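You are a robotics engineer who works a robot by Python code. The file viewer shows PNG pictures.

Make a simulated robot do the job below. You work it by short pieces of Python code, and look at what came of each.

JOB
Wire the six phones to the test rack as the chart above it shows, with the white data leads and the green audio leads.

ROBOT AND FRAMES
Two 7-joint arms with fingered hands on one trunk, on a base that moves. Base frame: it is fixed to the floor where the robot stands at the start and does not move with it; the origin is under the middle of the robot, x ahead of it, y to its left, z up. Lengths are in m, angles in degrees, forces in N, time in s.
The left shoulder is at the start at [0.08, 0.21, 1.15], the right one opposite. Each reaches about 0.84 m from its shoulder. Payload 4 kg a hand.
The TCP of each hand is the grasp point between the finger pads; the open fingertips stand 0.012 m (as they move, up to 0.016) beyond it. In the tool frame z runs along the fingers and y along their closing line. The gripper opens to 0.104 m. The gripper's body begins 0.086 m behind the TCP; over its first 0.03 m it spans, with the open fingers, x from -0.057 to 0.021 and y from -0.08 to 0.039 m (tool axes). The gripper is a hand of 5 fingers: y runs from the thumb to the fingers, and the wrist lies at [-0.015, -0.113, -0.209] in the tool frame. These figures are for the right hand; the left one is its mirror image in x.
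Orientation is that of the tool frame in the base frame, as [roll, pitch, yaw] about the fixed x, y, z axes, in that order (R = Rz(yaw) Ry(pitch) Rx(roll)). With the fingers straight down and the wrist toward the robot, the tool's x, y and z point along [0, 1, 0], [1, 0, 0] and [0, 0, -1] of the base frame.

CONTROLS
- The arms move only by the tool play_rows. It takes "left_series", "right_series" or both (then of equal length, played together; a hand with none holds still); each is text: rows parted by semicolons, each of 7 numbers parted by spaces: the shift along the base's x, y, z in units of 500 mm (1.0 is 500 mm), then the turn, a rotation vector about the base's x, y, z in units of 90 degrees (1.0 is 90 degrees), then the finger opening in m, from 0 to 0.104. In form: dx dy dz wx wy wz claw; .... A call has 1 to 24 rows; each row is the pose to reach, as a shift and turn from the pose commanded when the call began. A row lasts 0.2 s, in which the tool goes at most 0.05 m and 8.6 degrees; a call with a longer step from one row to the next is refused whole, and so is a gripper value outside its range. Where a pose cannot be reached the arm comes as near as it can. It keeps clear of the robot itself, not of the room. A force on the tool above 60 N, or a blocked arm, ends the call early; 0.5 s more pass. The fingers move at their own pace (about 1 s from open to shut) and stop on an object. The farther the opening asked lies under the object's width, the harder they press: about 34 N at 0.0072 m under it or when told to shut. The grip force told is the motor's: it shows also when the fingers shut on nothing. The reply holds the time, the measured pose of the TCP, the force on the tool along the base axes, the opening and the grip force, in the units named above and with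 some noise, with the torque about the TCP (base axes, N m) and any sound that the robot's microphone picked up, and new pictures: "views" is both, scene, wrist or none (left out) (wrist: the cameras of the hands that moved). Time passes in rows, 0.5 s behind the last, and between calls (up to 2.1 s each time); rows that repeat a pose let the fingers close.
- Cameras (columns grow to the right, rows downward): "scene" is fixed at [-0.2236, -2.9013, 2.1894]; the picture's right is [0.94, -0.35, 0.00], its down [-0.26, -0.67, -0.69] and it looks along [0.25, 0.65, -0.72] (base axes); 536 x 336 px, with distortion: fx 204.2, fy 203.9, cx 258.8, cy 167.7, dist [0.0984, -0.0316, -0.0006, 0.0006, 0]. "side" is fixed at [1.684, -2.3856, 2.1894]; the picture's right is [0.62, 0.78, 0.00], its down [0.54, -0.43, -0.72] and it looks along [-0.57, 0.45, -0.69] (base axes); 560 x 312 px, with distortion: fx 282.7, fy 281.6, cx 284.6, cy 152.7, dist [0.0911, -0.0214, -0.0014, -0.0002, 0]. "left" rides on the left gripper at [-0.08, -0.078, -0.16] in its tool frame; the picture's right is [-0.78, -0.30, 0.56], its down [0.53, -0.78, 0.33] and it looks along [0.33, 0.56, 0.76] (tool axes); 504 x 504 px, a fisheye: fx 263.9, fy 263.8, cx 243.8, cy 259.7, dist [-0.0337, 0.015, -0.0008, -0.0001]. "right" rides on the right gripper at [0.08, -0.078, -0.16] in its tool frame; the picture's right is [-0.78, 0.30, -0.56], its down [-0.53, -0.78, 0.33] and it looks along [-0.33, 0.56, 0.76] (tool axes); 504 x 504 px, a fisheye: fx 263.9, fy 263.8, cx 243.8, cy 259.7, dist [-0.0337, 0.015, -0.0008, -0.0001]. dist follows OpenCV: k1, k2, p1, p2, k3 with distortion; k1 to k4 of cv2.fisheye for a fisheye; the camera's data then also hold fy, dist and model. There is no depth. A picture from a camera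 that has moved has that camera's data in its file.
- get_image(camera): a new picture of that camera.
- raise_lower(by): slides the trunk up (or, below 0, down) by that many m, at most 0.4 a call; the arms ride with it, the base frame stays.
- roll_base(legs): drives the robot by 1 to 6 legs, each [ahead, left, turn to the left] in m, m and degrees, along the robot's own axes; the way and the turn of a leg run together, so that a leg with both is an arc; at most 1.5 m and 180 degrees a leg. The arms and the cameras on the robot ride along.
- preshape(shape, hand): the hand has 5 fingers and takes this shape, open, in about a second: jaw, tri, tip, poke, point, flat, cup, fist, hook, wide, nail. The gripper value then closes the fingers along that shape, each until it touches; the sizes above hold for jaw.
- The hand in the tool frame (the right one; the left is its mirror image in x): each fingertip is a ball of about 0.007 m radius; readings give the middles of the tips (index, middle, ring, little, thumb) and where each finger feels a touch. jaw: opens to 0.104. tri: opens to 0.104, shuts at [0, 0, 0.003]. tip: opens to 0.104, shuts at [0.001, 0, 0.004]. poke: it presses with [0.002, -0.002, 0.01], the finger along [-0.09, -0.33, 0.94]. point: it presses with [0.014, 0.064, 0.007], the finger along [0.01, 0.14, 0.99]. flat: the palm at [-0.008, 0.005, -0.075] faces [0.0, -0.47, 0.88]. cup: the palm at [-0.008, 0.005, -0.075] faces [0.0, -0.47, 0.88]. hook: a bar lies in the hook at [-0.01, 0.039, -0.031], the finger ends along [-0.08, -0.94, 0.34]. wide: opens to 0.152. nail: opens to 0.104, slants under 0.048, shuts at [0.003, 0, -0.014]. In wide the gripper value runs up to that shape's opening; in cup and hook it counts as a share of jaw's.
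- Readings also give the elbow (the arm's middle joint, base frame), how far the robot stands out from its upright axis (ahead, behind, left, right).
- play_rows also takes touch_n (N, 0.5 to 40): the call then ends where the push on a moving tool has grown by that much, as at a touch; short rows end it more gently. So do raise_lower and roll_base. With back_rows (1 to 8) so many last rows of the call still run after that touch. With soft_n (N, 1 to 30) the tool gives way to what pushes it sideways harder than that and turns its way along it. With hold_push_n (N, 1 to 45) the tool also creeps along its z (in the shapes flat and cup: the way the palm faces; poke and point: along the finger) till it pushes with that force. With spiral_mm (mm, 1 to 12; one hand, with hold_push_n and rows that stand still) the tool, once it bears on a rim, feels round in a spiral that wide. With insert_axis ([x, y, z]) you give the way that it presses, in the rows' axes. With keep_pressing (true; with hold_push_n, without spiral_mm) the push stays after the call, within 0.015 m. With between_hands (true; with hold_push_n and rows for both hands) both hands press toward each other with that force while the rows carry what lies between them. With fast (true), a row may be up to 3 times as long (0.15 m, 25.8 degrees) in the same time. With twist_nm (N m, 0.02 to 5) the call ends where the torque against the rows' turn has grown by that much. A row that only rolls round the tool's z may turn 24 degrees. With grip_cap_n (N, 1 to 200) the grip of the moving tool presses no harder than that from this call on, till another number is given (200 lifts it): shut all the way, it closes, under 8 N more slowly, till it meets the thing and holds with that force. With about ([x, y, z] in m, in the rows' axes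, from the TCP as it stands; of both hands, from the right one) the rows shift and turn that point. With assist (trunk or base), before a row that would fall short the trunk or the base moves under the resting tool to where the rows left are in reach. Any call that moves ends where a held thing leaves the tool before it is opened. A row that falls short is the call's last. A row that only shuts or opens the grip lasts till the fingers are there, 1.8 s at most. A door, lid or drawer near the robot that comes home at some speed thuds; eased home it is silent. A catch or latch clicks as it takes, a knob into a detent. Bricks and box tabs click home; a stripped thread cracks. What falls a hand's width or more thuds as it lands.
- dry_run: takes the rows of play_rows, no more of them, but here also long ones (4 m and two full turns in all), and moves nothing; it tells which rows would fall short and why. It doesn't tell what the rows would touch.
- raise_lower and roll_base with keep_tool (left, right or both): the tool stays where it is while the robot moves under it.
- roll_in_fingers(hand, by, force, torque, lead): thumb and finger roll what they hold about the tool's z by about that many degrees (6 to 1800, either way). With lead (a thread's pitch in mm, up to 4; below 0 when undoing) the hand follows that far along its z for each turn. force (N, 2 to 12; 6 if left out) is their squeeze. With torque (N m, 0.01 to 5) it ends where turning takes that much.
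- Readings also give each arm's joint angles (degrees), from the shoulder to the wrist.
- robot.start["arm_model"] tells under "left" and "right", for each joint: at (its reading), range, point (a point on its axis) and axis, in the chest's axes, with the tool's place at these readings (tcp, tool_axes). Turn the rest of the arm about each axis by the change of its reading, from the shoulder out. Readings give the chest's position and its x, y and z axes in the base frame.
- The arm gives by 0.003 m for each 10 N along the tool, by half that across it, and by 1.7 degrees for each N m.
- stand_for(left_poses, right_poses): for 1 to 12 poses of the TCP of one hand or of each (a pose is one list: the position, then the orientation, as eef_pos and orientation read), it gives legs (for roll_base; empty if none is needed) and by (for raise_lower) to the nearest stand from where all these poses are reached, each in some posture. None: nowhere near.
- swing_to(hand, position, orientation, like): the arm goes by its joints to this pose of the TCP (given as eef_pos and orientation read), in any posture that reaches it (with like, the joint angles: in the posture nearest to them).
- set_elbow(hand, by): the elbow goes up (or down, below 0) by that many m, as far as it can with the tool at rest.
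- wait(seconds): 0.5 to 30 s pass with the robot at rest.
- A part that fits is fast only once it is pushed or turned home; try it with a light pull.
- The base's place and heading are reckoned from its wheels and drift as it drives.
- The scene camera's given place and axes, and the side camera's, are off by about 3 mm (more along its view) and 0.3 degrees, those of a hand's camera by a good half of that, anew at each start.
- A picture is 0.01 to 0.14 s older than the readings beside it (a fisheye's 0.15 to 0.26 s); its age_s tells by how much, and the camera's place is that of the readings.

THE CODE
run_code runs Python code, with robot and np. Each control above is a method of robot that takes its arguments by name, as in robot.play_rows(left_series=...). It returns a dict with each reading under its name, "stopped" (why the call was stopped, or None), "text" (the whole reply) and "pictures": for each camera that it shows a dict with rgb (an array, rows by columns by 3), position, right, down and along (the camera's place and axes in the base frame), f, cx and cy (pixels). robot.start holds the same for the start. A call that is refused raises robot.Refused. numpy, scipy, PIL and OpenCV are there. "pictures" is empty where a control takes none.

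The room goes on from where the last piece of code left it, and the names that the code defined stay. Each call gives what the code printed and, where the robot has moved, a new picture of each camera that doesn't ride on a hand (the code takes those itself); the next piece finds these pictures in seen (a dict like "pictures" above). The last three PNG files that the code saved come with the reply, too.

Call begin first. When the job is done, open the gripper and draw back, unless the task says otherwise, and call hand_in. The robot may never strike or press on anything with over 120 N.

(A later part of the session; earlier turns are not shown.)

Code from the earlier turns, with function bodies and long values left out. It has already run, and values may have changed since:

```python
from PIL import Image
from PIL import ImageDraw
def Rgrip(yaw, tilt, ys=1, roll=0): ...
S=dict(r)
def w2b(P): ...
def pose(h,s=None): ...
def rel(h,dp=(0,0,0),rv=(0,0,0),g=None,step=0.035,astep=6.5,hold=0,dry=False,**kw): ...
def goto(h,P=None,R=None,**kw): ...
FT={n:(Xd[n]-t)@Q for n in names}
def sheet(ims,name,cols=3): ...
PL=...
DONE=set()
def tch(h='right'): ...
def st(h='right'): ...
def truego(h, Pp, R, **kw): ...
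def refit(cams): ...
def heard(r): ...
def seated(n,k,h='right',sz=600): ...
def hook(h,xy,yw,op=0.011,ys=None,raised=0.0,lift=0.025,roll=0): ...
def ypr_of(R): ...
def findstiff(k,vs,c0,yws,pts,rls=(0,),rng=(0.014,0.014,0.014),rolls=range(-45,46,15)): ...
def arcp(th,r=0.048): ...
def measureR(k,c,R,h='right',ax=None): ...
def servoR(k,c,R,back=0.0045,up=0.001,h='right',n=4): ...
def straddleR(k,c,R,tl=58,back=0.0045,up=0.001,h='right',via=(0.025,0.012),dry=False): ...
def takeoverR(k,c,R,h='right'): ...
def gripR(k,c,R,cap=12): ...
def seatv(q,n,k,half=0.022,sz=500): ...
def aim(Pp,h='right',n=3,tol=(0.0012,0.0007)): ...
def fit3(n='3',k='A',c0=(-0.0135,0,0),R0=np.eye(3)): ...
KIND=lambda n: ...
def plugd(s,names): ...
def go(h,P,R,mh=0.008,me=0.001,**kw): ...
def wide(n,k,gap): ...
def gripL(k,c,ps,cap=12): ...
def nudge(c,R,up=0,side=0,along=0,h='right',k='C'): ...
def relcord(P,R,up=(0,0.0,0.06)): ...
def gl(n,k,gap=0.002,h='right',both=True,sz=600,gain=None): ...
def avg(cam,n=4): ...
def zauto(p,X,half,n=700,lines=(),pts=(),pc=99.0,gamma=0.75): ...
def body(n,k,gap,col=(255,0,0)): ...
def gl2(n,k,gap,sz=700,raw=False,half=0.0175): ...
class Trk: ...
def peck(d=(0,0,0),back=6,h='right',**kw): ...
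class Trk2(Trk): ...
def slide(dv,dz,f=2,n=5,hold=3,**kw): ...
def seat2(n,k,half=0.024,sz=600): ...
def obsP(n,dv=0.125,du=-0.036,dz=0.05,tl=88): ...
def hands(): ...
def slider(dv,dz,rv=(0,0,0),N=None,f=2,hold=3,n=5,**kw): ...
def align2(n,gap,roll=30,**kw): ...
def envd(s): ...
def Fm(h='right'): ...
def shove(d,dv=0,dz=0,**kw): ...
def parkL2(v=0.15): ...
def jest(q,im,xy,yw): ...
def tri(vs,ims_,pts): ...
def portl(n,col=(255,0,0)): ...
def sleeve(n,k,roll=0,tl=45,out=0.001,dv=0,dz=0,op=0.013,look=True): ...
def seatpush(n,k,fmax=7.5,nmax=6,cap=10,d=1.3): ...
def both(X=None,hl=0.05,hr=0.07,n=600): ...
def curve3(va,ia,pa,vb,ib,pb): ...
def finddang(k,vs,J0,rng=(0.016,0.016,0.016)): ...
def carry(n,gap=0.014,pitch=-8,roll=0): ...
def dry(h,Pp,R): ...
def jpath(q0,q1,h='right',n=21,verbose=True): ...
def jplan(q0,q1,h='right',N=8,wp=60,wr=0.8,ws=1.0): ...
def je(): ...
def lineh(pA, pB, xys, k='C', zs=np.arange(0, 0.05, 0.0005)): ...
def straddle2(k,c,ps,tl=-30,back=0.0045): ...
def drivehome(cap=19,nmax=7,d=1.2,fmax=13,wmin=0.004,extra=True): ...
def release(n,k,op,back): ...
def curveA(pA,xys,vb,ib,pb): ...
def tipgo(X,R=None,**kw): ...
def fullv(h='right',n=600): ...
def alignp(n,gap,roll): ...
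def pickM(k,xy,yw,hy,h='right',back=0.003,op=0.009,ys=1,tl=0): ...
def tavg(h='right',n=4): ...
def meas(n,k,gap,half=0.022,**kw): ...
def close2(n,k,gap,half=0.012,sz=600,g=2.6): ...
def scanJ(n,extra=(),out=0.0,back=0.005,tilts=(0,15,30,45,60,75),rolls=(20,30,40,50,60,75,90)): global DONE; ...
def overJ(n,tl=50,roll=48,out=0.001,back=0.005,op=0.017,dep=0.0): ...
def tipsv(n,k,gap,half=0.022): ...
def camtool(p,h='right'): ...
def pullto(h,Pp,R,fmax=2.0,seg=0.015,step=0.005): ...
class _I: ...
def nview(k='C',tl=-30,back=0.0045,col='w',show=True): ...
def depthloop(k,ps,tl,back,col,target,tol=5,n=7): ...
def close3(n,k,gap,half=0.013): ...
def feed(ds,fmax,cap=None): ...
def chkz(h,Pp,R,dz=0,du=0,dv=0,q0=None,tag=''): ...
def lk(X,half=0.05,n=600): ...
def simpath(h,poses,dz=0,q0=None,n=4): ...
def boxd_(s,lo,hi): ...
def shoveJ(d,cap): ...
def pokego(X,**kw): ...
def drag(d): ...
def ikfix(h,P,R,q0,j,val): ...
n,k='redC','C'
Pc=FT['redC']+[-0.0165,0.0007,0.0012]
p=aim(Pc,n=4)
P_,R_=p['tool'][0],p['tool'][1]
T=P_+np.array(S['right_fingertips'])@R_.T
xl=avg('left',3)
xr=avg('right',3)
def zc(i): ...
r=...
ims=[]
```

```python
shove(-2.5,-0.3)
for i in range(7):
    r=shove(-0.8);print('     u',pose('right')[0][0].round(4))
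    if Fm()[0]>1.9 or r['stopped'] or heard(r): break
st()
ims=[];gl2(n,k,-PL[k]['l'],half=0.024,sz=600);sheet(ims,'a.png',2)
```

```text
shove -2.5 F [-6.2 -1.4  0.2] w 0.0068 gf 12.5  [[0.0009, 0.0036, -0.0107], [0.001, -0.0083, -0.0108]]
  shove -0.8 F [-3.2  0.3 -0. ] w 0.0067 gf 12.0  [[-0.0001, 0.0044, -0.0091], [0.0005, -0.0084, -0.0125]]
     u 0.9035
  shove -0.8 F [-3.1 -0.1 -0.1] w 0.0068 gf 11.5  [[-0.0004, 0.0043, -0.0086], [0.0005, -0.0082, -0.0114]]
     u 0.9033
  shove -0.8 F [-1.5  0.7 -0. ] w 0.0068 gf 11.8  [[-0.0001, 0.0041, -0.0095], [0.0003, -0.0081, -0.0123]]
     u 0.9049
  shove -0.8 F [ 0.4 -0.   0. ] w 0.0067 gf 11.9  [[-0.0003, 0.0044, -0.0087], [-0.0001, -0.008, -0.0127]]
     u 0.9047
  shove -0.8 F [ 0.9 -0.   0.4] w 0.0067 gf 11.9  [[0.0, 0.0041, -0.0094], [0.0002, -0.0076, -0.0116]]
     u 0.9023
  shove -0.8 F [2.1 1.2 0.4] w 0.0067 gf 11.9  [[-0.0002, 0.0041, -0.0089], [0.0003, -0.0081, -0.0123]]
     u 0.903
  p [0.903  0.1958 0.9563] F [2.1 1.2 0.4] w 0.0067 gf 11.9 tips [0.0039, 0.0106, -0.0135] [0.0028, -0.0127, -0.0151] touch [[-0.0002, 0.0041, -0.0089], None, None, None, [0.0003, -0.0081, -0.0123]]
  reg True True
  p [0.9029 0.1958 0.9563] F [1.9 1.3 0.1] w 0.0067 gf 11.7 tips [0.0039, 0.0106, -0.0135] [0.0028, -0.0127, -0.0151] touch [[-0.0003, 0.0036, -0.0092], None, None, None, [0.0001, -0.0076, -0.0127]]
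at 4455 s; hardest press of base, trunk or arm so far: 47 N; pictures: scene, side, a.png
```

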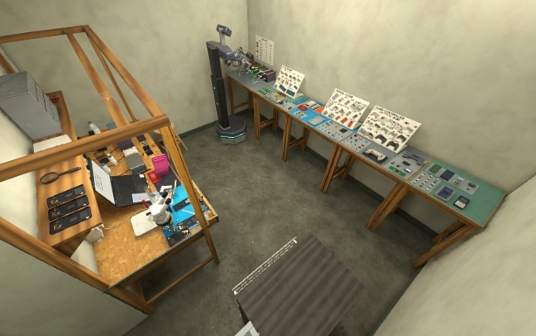

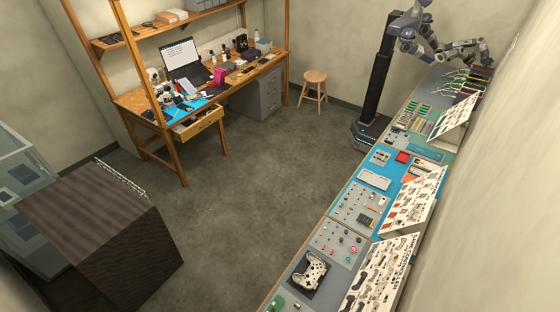

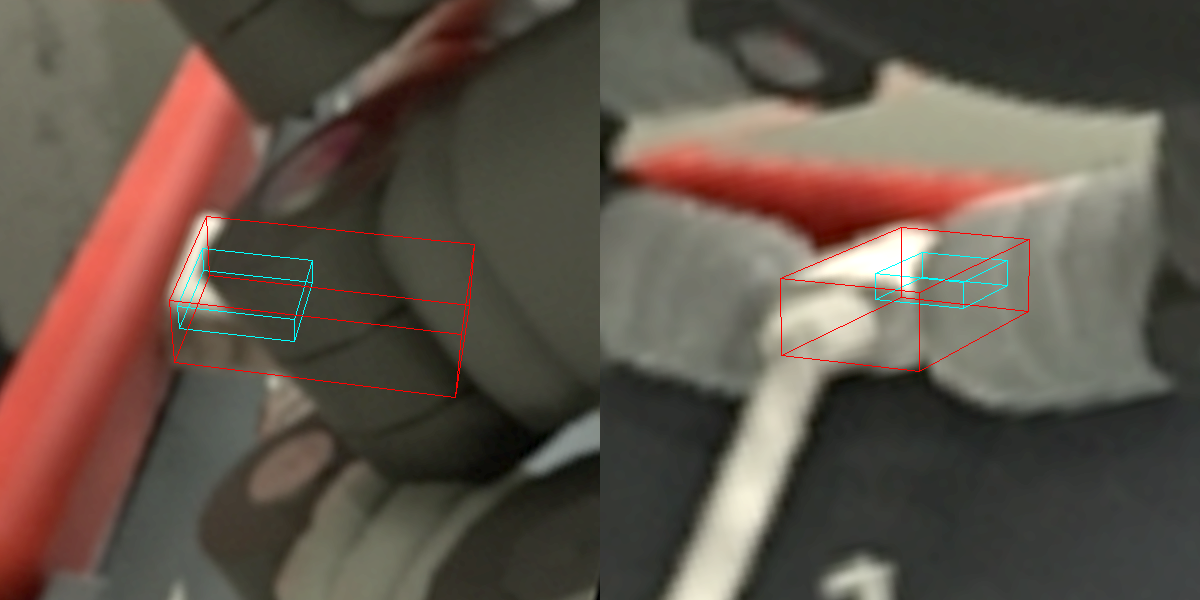

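```python
for i in range(4):
    r=shove(1.0,0.2 if Fm()[1]>0.9 else 0)
    if Fm()[0]<-2.5: break
r=rel('right',[-0.0008,0,0],g=0.02,hold=3,grip_cap_n=12);st();print(r['stopped'],hands())
if S['right_grip_width']<0.018:
    r=rel('right',g=0.02,hold=3);st()
r=rel('right',[-0.012,-0.002,0.022],step=0.005,hold=1);st();print(r['stopped'],hands())
if r['stopped']:
    r=goto('right',[0.891,0.193,0.978],step=0.005,hold=1);st()
r=rel('right',[-0.015,-0.012,0.005],step=0.008,hold=1);st();print(r['stopped'],hands())
DONE.add('redC')
ims=[];seat2('redC','C');sheet(ims,'a.png',2)
```

```text
shove 1.0 F [0.  0.4 0.4] w 0.0064 gf 11.5  [[-0.0005, 0.0041, -0.0091], [0.0013, -0.008, -0.0116]]
  shove 1.0 F [-0.9  1.2  0.3] w 0.0067 gf 11.8  [[0.0, 0.0035, -0.009], [0.0015, -0.0082, -0.0123]]
  shove 1.0 F [-2.9  0.6 -0.3] w 0.0067 gf 12.2  [[0.0011, 0.0044, -0.0093], [0.0016, -0.0088, -0.012]]
  p [0.9035 0.1965 0.9556] F [ 0.1 -0.2 -0.1] w 0.0199 gf 0.0 tips [0.003, 0.0165, -0.0129] [0.003, -0.0182, -0.0153] touch None
None 0.025
  p [0.8923 0.1921 0.9789] F [-1.3 -0.5 -0.6] w 0.0199 gf 0.0 tips [0.003, 0.0165, -0.0129] [0.003, -0.0182, -0.0153] touch None
None 0.02
  p [0.8757 0.1811 0.9832] F [-0.3 -0.2  0.1] w 0.0199 gf 0.0 tips [0.003, 0.0165, -0.0129] [0.003, -0.0182, -0.0153] touch None
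None 0.033
  reg True
  reg True
at 4464 s; hardest press of base, trunk or arm so far: 47 N; pictures: scene, side, a.png
```

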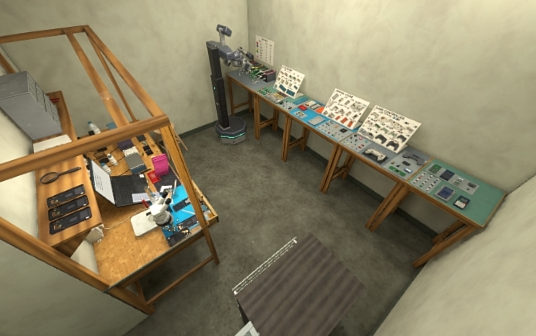

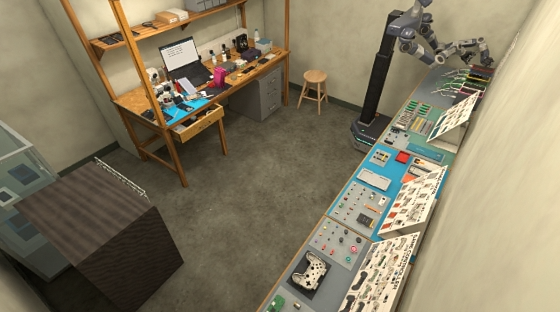

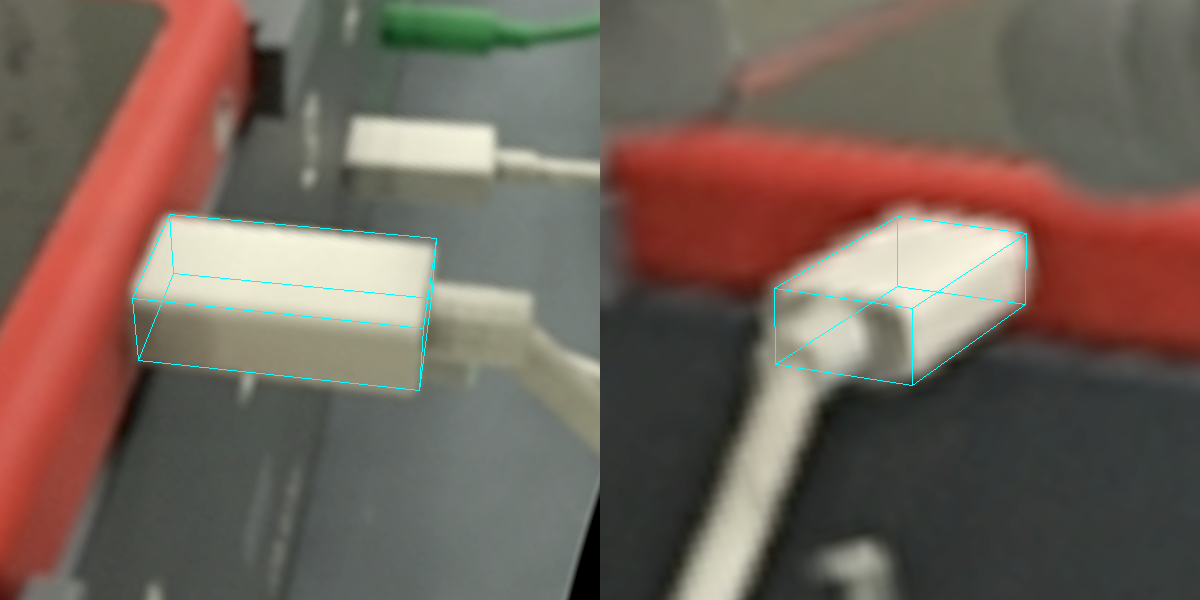

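```python
P,R=pose('right')
go('right',P+[-0.03,-0.04,0.04],R,step=0.02,hold=1);st();print(hands())
truego('right',[0.83,0.0,1.04],Rgrip(5,45,1),step=0.03,hold=1);st();print(hands())
x=avg('left',5);print(x['ok'],x['position'] if 'position' in x else list(x.keys()))
names=['1','3','4','5','6','8','A','B','C','D','redC','blueC','blueJ','yellowC','yellowJ','greenC','greenJ','whiteC','whiteJ','pinkC']
print({n_:FT[n_].round(4).tolist() for n_ in names})
ims=[]
for n_ in ['1','3','4','5','A','B','C','blueC','blueJ']:
    k_=KIND(n_);ims.append(zauto(x,FT[n_]+[-0.012,0,0],0.024,450,lines=body(n_,k_,-PL[k_]['l'],(0,255,255))))
sheet(ims,'a.png',3)
Image.fromarray(x['rgb']).resize((1008,1008),Image.LANCZOS).save('b.png')
```

```text
p [0.8467 0.1404 1.0237] F [-0.7  0.5  0.4] w 0.0199 gf 0.1 tips [0.003, 0.0165, -0.0129] [0.003, -0.0182, -0.0153] touch None
0.063
  p [0.8416 0.0015 1.0323] F [ 0.1  0.2 -1. ] w 0.0199 gf 0.1 tips [0.003, 0.0165, -0.0129] [0.003, -0.0182, -0.0153] touch None
0.141
True [0.8823 0.2769 1.026 ]
{'1': [0.9078, 0.2036, 0.8977], '3': [0.9078, 0.1137, 0.8977], '4': [0.9078, 0.0682, 0.8977], '5': [0.9078, -0.1622, 0.8977], '6': [0.9078, -0.207, 0.8977], '8': [0.9078, -0.297, 0.8977], 'A': [0.9078, 0.0129, 0.8977], 'B': [0.9078, -0.027, 0.8977], 'C': [0.9078, -0.0669, 0.8977], 'D': [0.9078, -0.1072, 0.8977], 'redC': [0.9077, 0.1947, 0.9619], 'blueC': [0.9078, 0.0995, 0.9618], 'blueJ': [0.9078, 0.0728, 0.9617], 'yellowC': [0.9078, 0.0045, 0.9617], 'yellowJ': [0.9078, -0.0225, 0.9618], 'greenC': [0.9079, -0.0911, 0.9622], 'greenJ': [0.9078, -0.1181, 0.9622], 'whiteC': [0.908, -0.1861, 0.9624], 'whiteJ': [0.9079, -0.2129, 0.9623], 'pinkC': [0.9078, -0.2808, 0.9622]}
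at 4467 s; hardest press of base, trunk or arm so far: 47 N; pictures: scene, side, a.png, b.png
```

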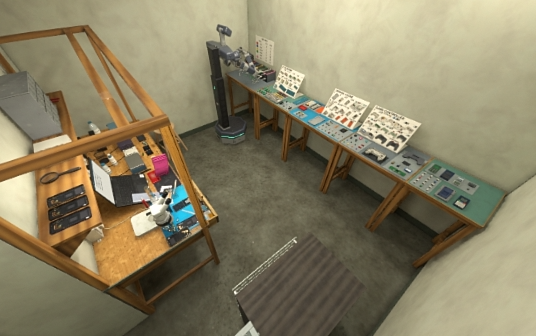

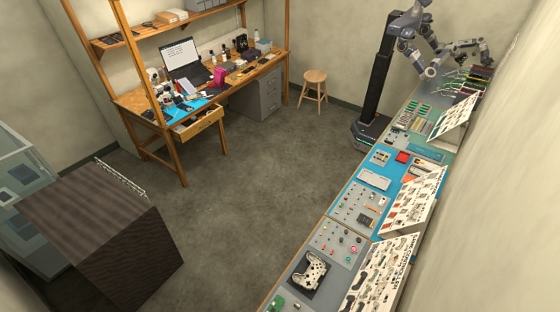

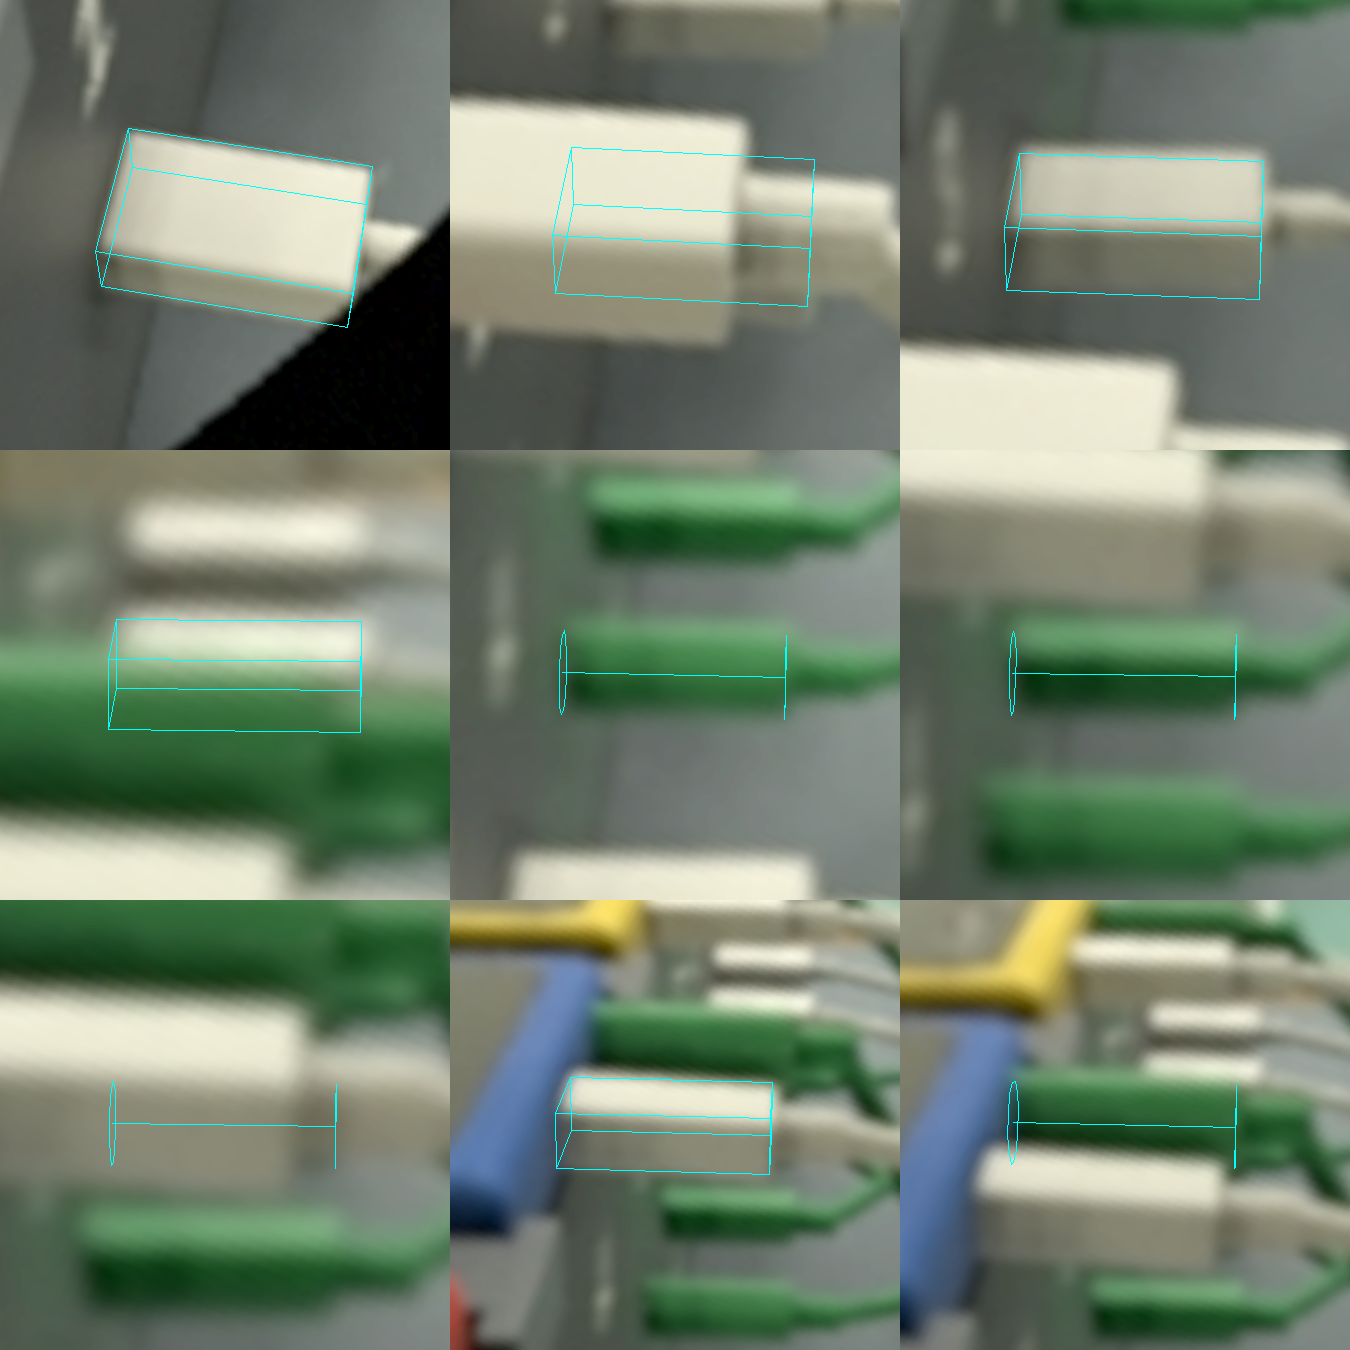

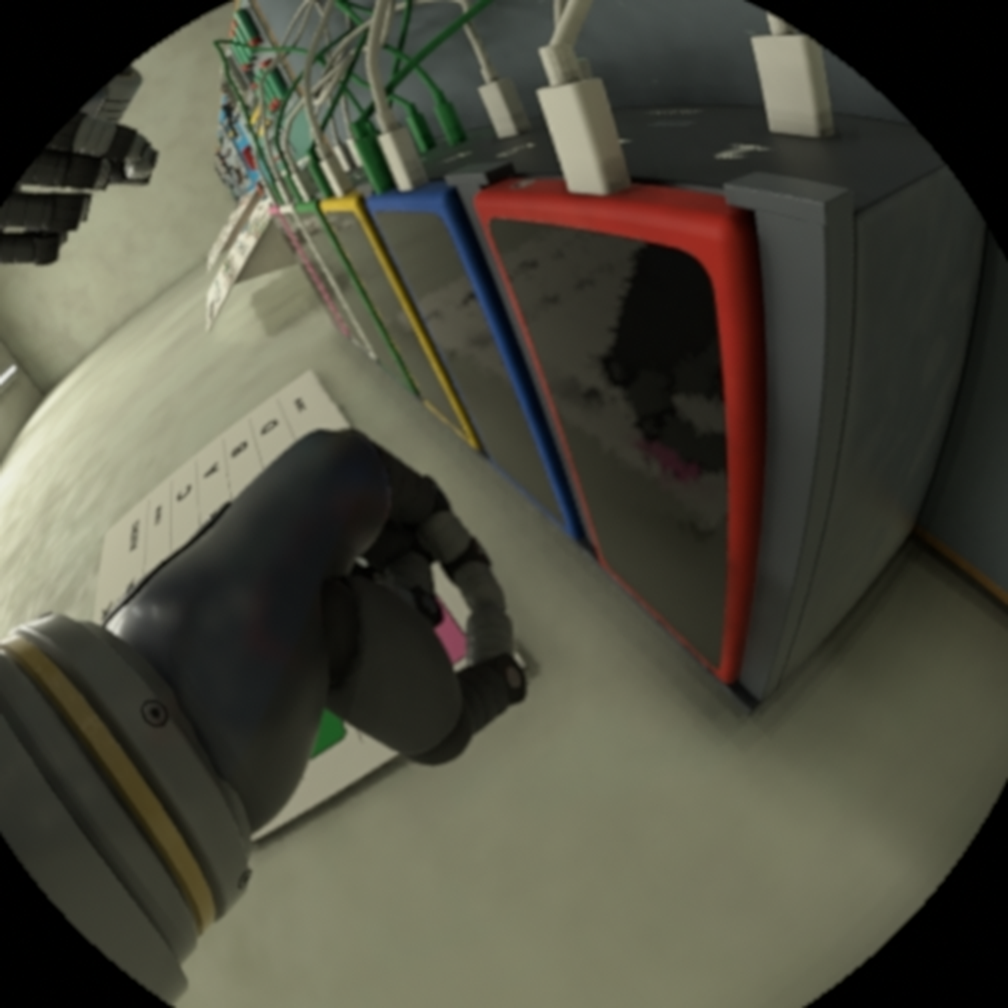

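```python
truego('right',[0.76,-0.22,1.06],Rgrip(15,25,1),g=0.03,step=0.035,hold=1);st();print(hands())
Pl,Rl=pose('left');print(Pl,w2b(S['left_elbow']))
q=simpath('left',[(Pl+[0,-0.03,0.005],Rl),(Pl+[0,-0.10,0.005],Rl),(Pl+[0,-0.2,0.005],Rl),(Pl+[0,-0.3,0.005],Rl),(Pl+[0,-0.38,0.005],Rl)])
```

```text
p [ 0.7703 -0.2197  1.0461] F [ 1.   0.1 -0.4] w 0.0298 gf 0.0 tips [0.0027, 0.0222, -0.0137] [0.0023, -0.0227, -0.0147] touch None
0.349
[1.0396 0.1605 1.0201] [0.5949 0.2366 1.034 ]
[1.04  0.131 1.025] e 0.0 m 25 [  43.   56.  -46.   63.   86.  -62. -143.] elb [0.59 0.26 1.05] {'wall': 0.02}
[1.04  0.061 1.025] e 0.0 m 31 [  40.   56.  -53.   69.   82.  -54. -133.] elb [0.6  0.25 1.05] {'wall': 0.02}
[ 1.04  -0.039  1.025] e 0.0 m 43 [  33.   60.  -64.   72.   75.  -42. -116.] elb [0.63 0.24 1.07] {'wall': 0.02}
[ 1.04  -0.139  1.025] e 0.0 m 60 [ 20.  64. -68.  68.  64. -36. -98.] elb [0.66 0.19 1.09] {'wall': 0.02}
[ 1.04  -0.219  1.025] e 0.0 m 58 [  6.  65. -65.  60.  54. -34. -89.] elb [0.68 0.13 1.1 ] {'wall': 0.02}
at 4470 s; hardest press of base, trunk or arm so far: 47 N; pictures: scene, side
```

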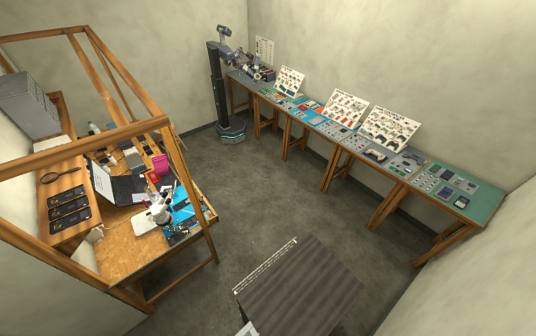

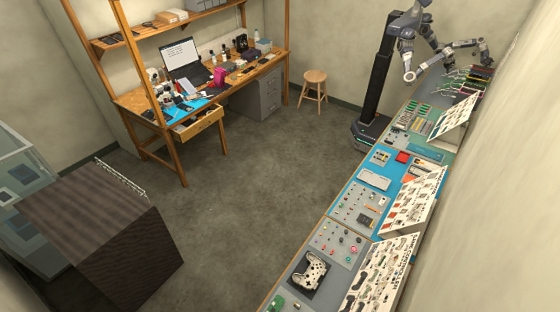

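```python
def lview(ns,half=0.022,sz=450,nav=5,cam='left'):
    x=avg(cam,nav);print('  reg',x['ok'],'cam',np.round(x['position'],3))
    for n_ in ns:
        k_=KIND(n_);im=zauto(x,FT[n_]+[-0.012,0,0],half,sz,lines=body(n_,k_,-PL[k_]['l'],(0,255,255)));ImageDraw.Draw(im).text((5,5),n_,fill=(255,255,0));ims.append(im)
    return x
from PIL import ImageDraw
go('left',Pl+[0.004,-0.085,0.005],Rl,step=0.015,hold=1);st('left');print(w2b(S['left_elbow']))
ims=[];x=lview(['3','4','A','B','blueC','blueJ','yellowC','yellowJ','C']);sheet(ims,'a.png',3)
```

```text
elbow -> [0.6  0.22 1.03]
  elbow -> [0.61 0.19 1.02]
  p [1.0435 0.0744 1.0254] F [ 0.4 -0.   0.7] w 0.0 gf 5.2 tips [-0.0045, 0.0027, -0.0136] [-0.0034, -0.0077, -0.0149] touch None
[0.6086 0.1684 1.0096]
  reg True cam [0.886 0.189 1.032]
at 4475 s; hardest press of base, trunk or arm so far: 47 N; pictures: scene, side, a.png
```

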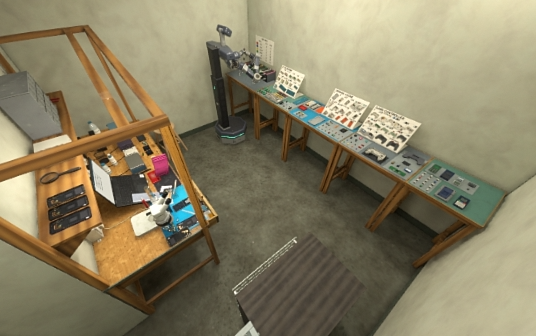

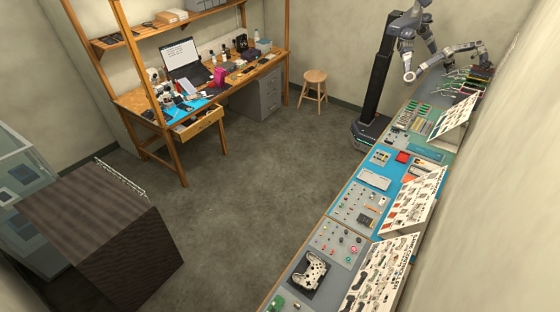

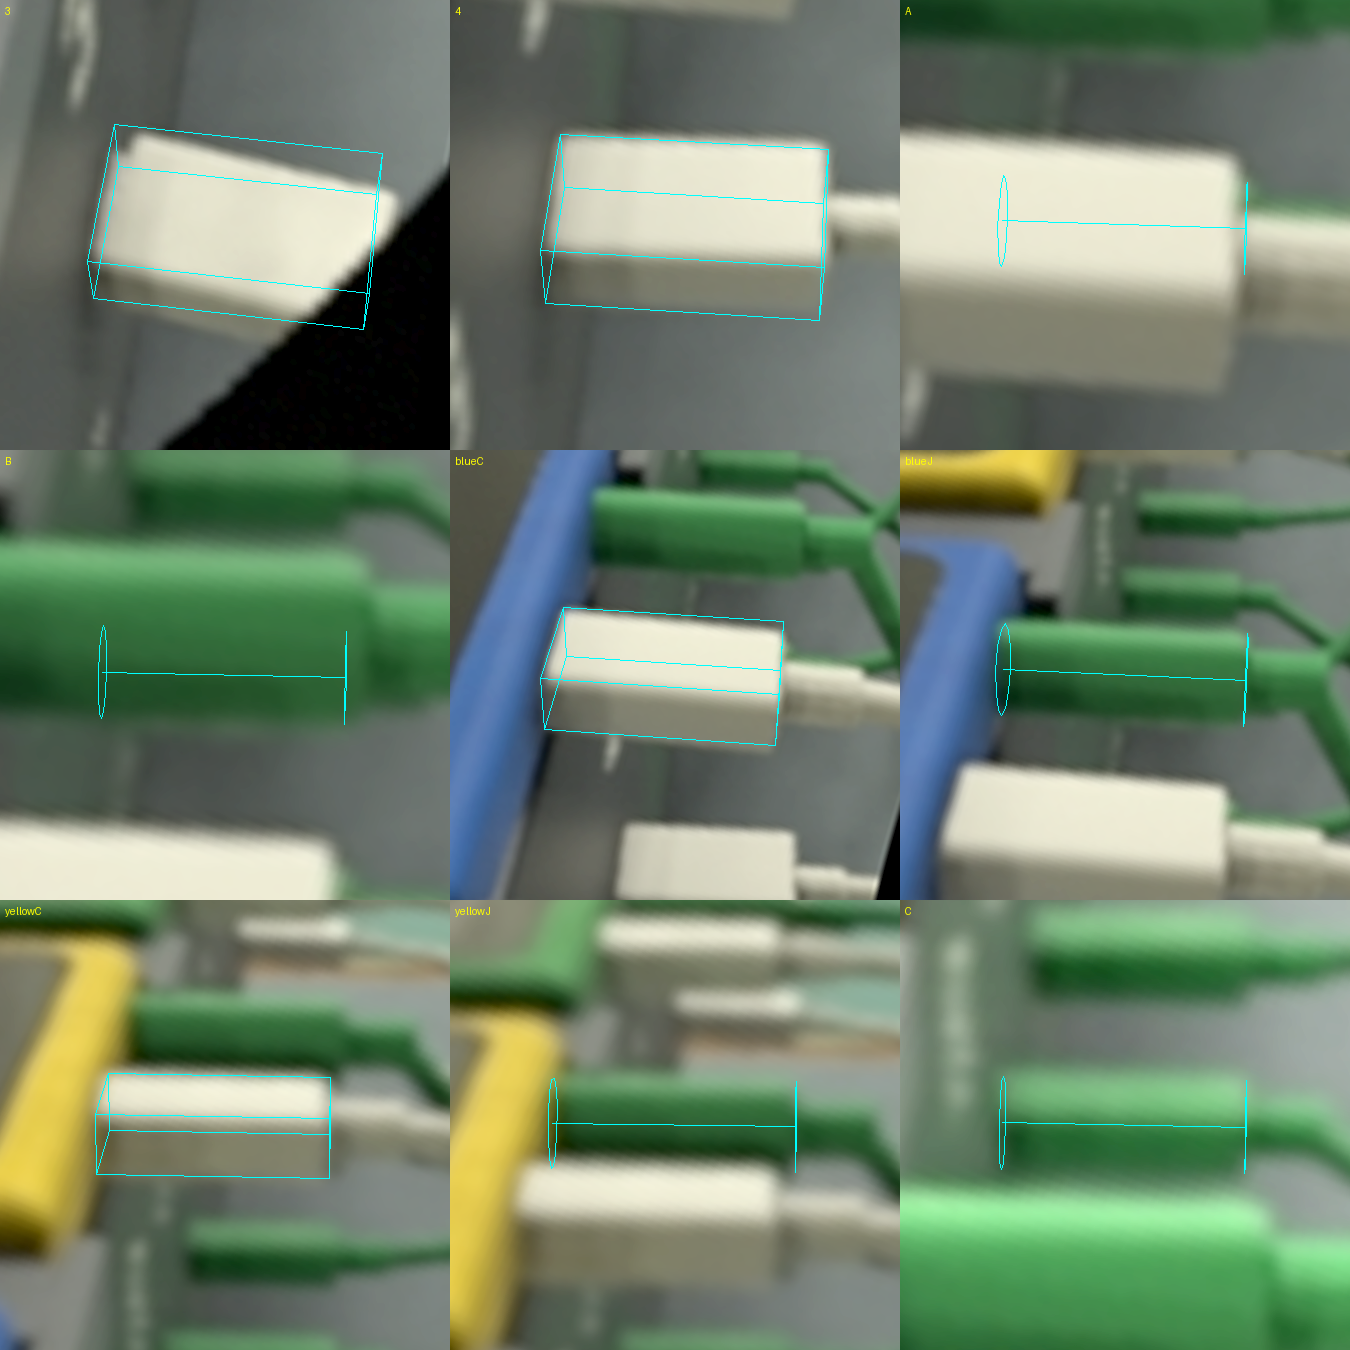

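```python
x3=x
go('left',Pl+[0.004,-0.18,0.005],Rl,step=0.02,hold=1);st('left');print(w2b(S['left_elbow']),hands())
ims=[];x=lview(['A','B','yellowC','yellowJ','5','6'])
go('left',Pl+[0.004,-0.245,0.005],Rl,step=0.02,hold=1);st('left');print(w2b(S['left_elbow']),hands())
x=lview(['B','C','D','greenC','greenJ','5']);sheet(ims,'a.png',3)
```

```text
p [ 1.0425 -0.0204  1.0243] F [-0.5 -0.8 -0.3] w 0.0 gf 4.7 tips [-0.0045, 0.0027, -0.0136] [-0.0034, -0.0077, -0.0149] touch None
[0.6106 0.1338 1.0017] 0.207
  reg True cam [0.885 0.095 1.031]
  p [ 1.0445 -0.0848  1.0268] F [-0.6 -1.3  0.1] w 0.0 gf 4.5 tips [-0.0045, 0.0027, -0.0136] [-0.0034, -0.0077, -0.0149] touch None
[0.6173 0.1138 1.0072] 0.173
  reg True cam [0.886 0.03  1.031]
at 4480 s; hardest press of base, trunk or arm so far: 47 N; pictures: scene, side, a.png
```

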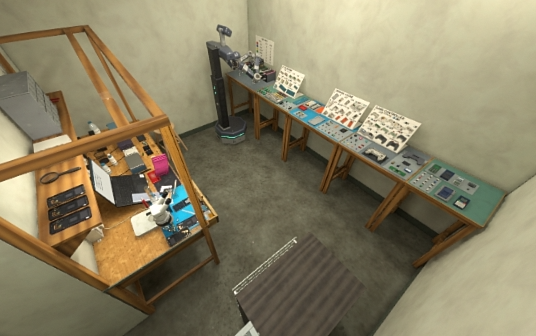

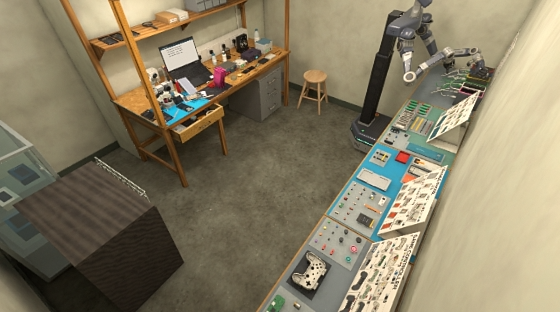

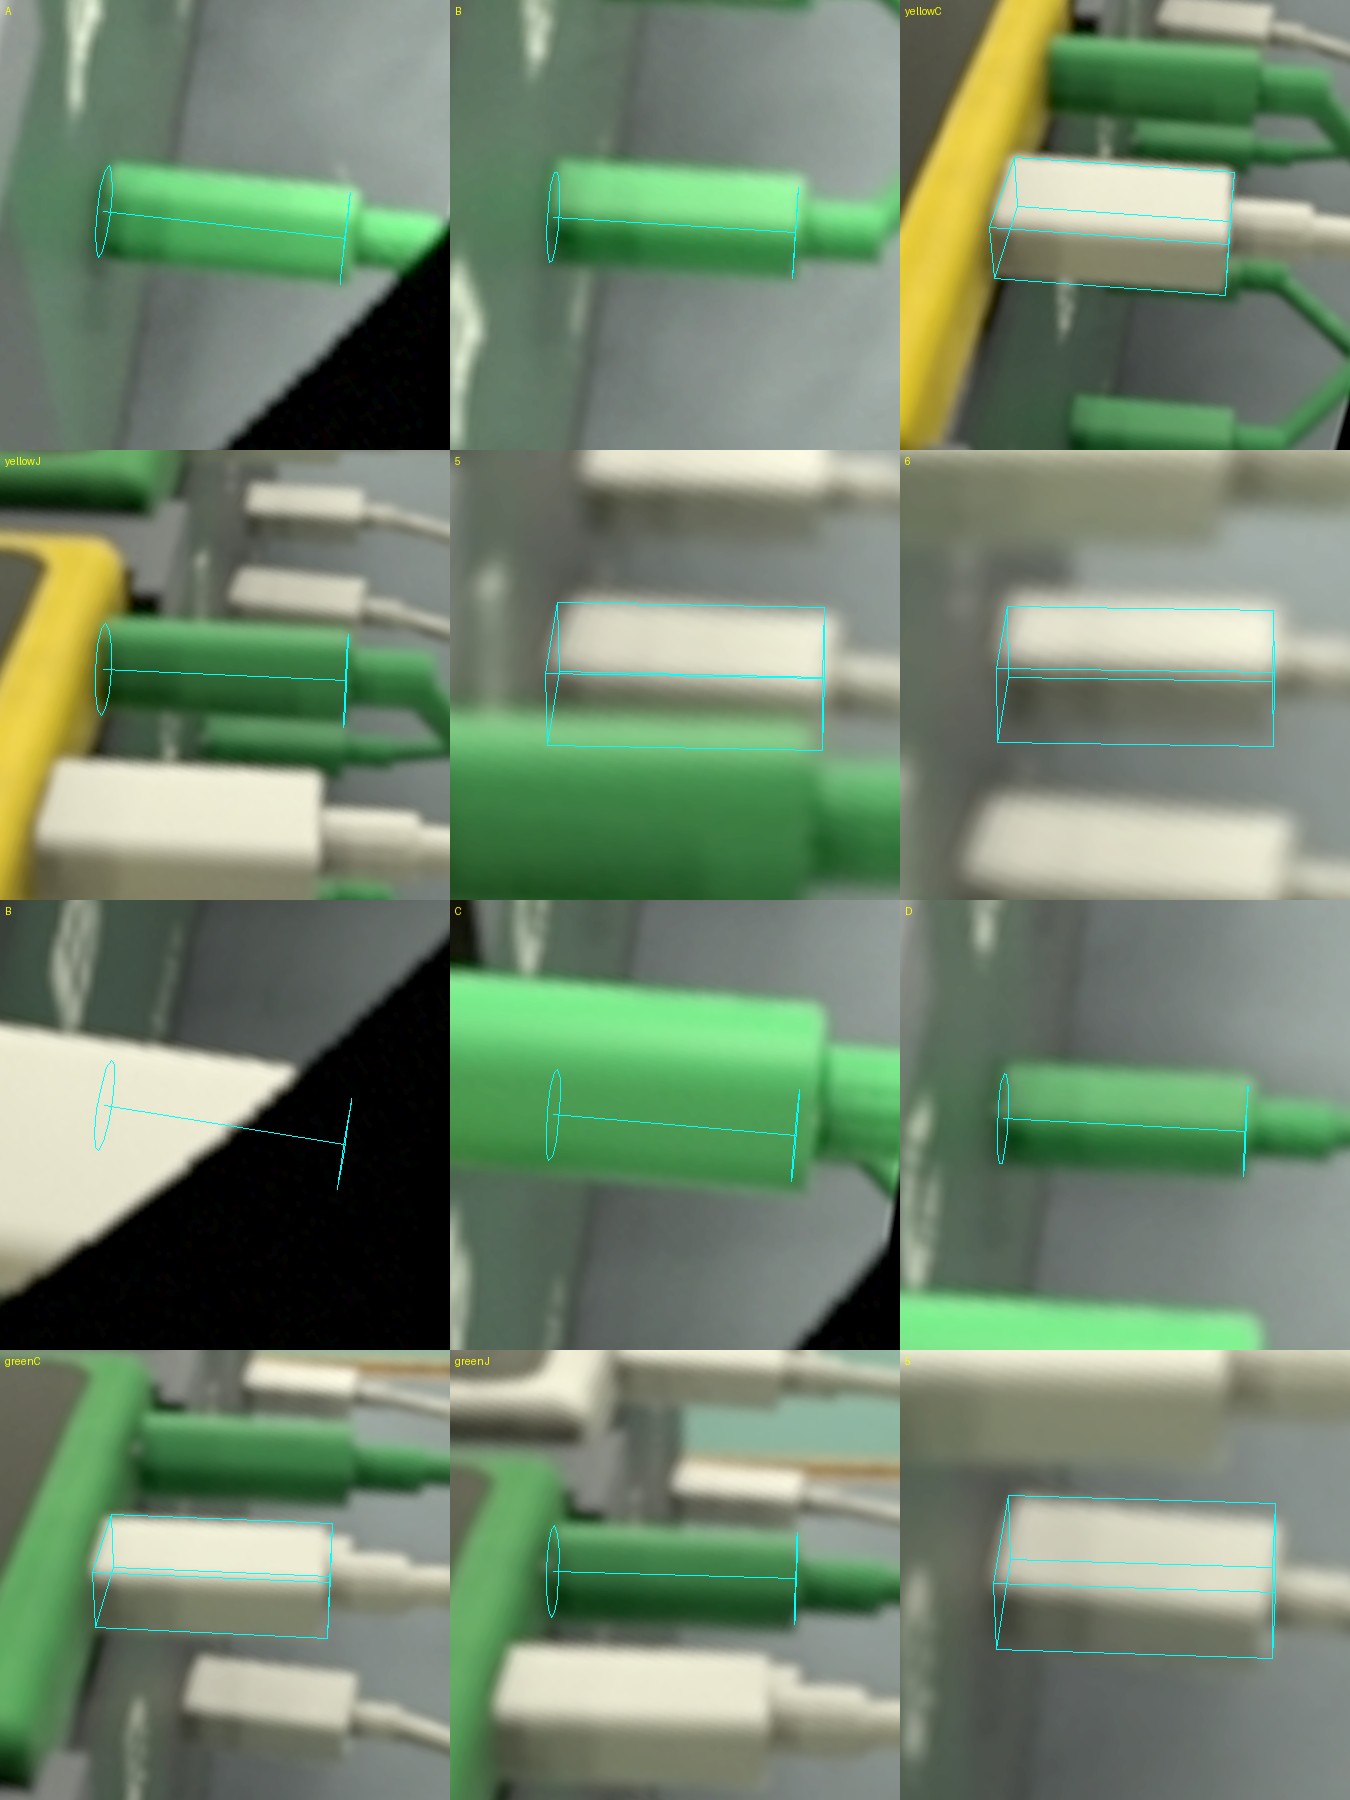

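```python
truego('right',[0.72,-0.36,1.08],Rgrip(15,25,1),g=0.03,step=0.035,hold=1);st();print(hands())
go('left',Pl+[0.004,-0.345,0.005],Rl,step=0.02,hold=1);st('left');print(w2b(S['left_elbow']),hands())
ims=[];x=lview(['5','6','8','greenJ','whiteC','whiteJ'])
go('left',Pl+[0.004,-0.44,0.005],Rl,step=0.02,hold=1);st('left');print(w2b(S['left_elbow']),hands())
x=lview(['6','8','pinkC']);sheet(ims,'a.png',3)
```

```text
p [ 0.7279 -0.3568  1.0689] F [ 0.3 -0.1 -0.4] w 0.0298 gf 0.0 tips [0.0027, 0.0222, -0.0137] [0.0023, -0.0227, -0.0147] touch None
0.29
  p [ 1.0445 -0.1837  1.0253] F [ 0.5 -0.   0.7] w 0.0 gf 4.7 tips [-0.0045, 0.0027, -0.0136] [-0.0034, -0.0077, -0.0149] touch None
[0.6339 0.0724 1.0233] 0.231
  reg True cam [ 0.887 -0.067  1.031]
  p [ 1.0409 -0.2788  1.0238] F [ 0.8 -0.4 -0.6] w 0.0 gf 5.4 tips [-0.0045, 0.0027, -0.0136] [-0.0034, -0.0077, -0.0149] touch None
[0.6482 0.0217 1.0525] 0.167
  reg True cam [ 0.883 -0.166  1.03 ]
at 4487 s; hardest press of base, trunk or arm so far: 47 N; pictures: scene, side, a.png
```

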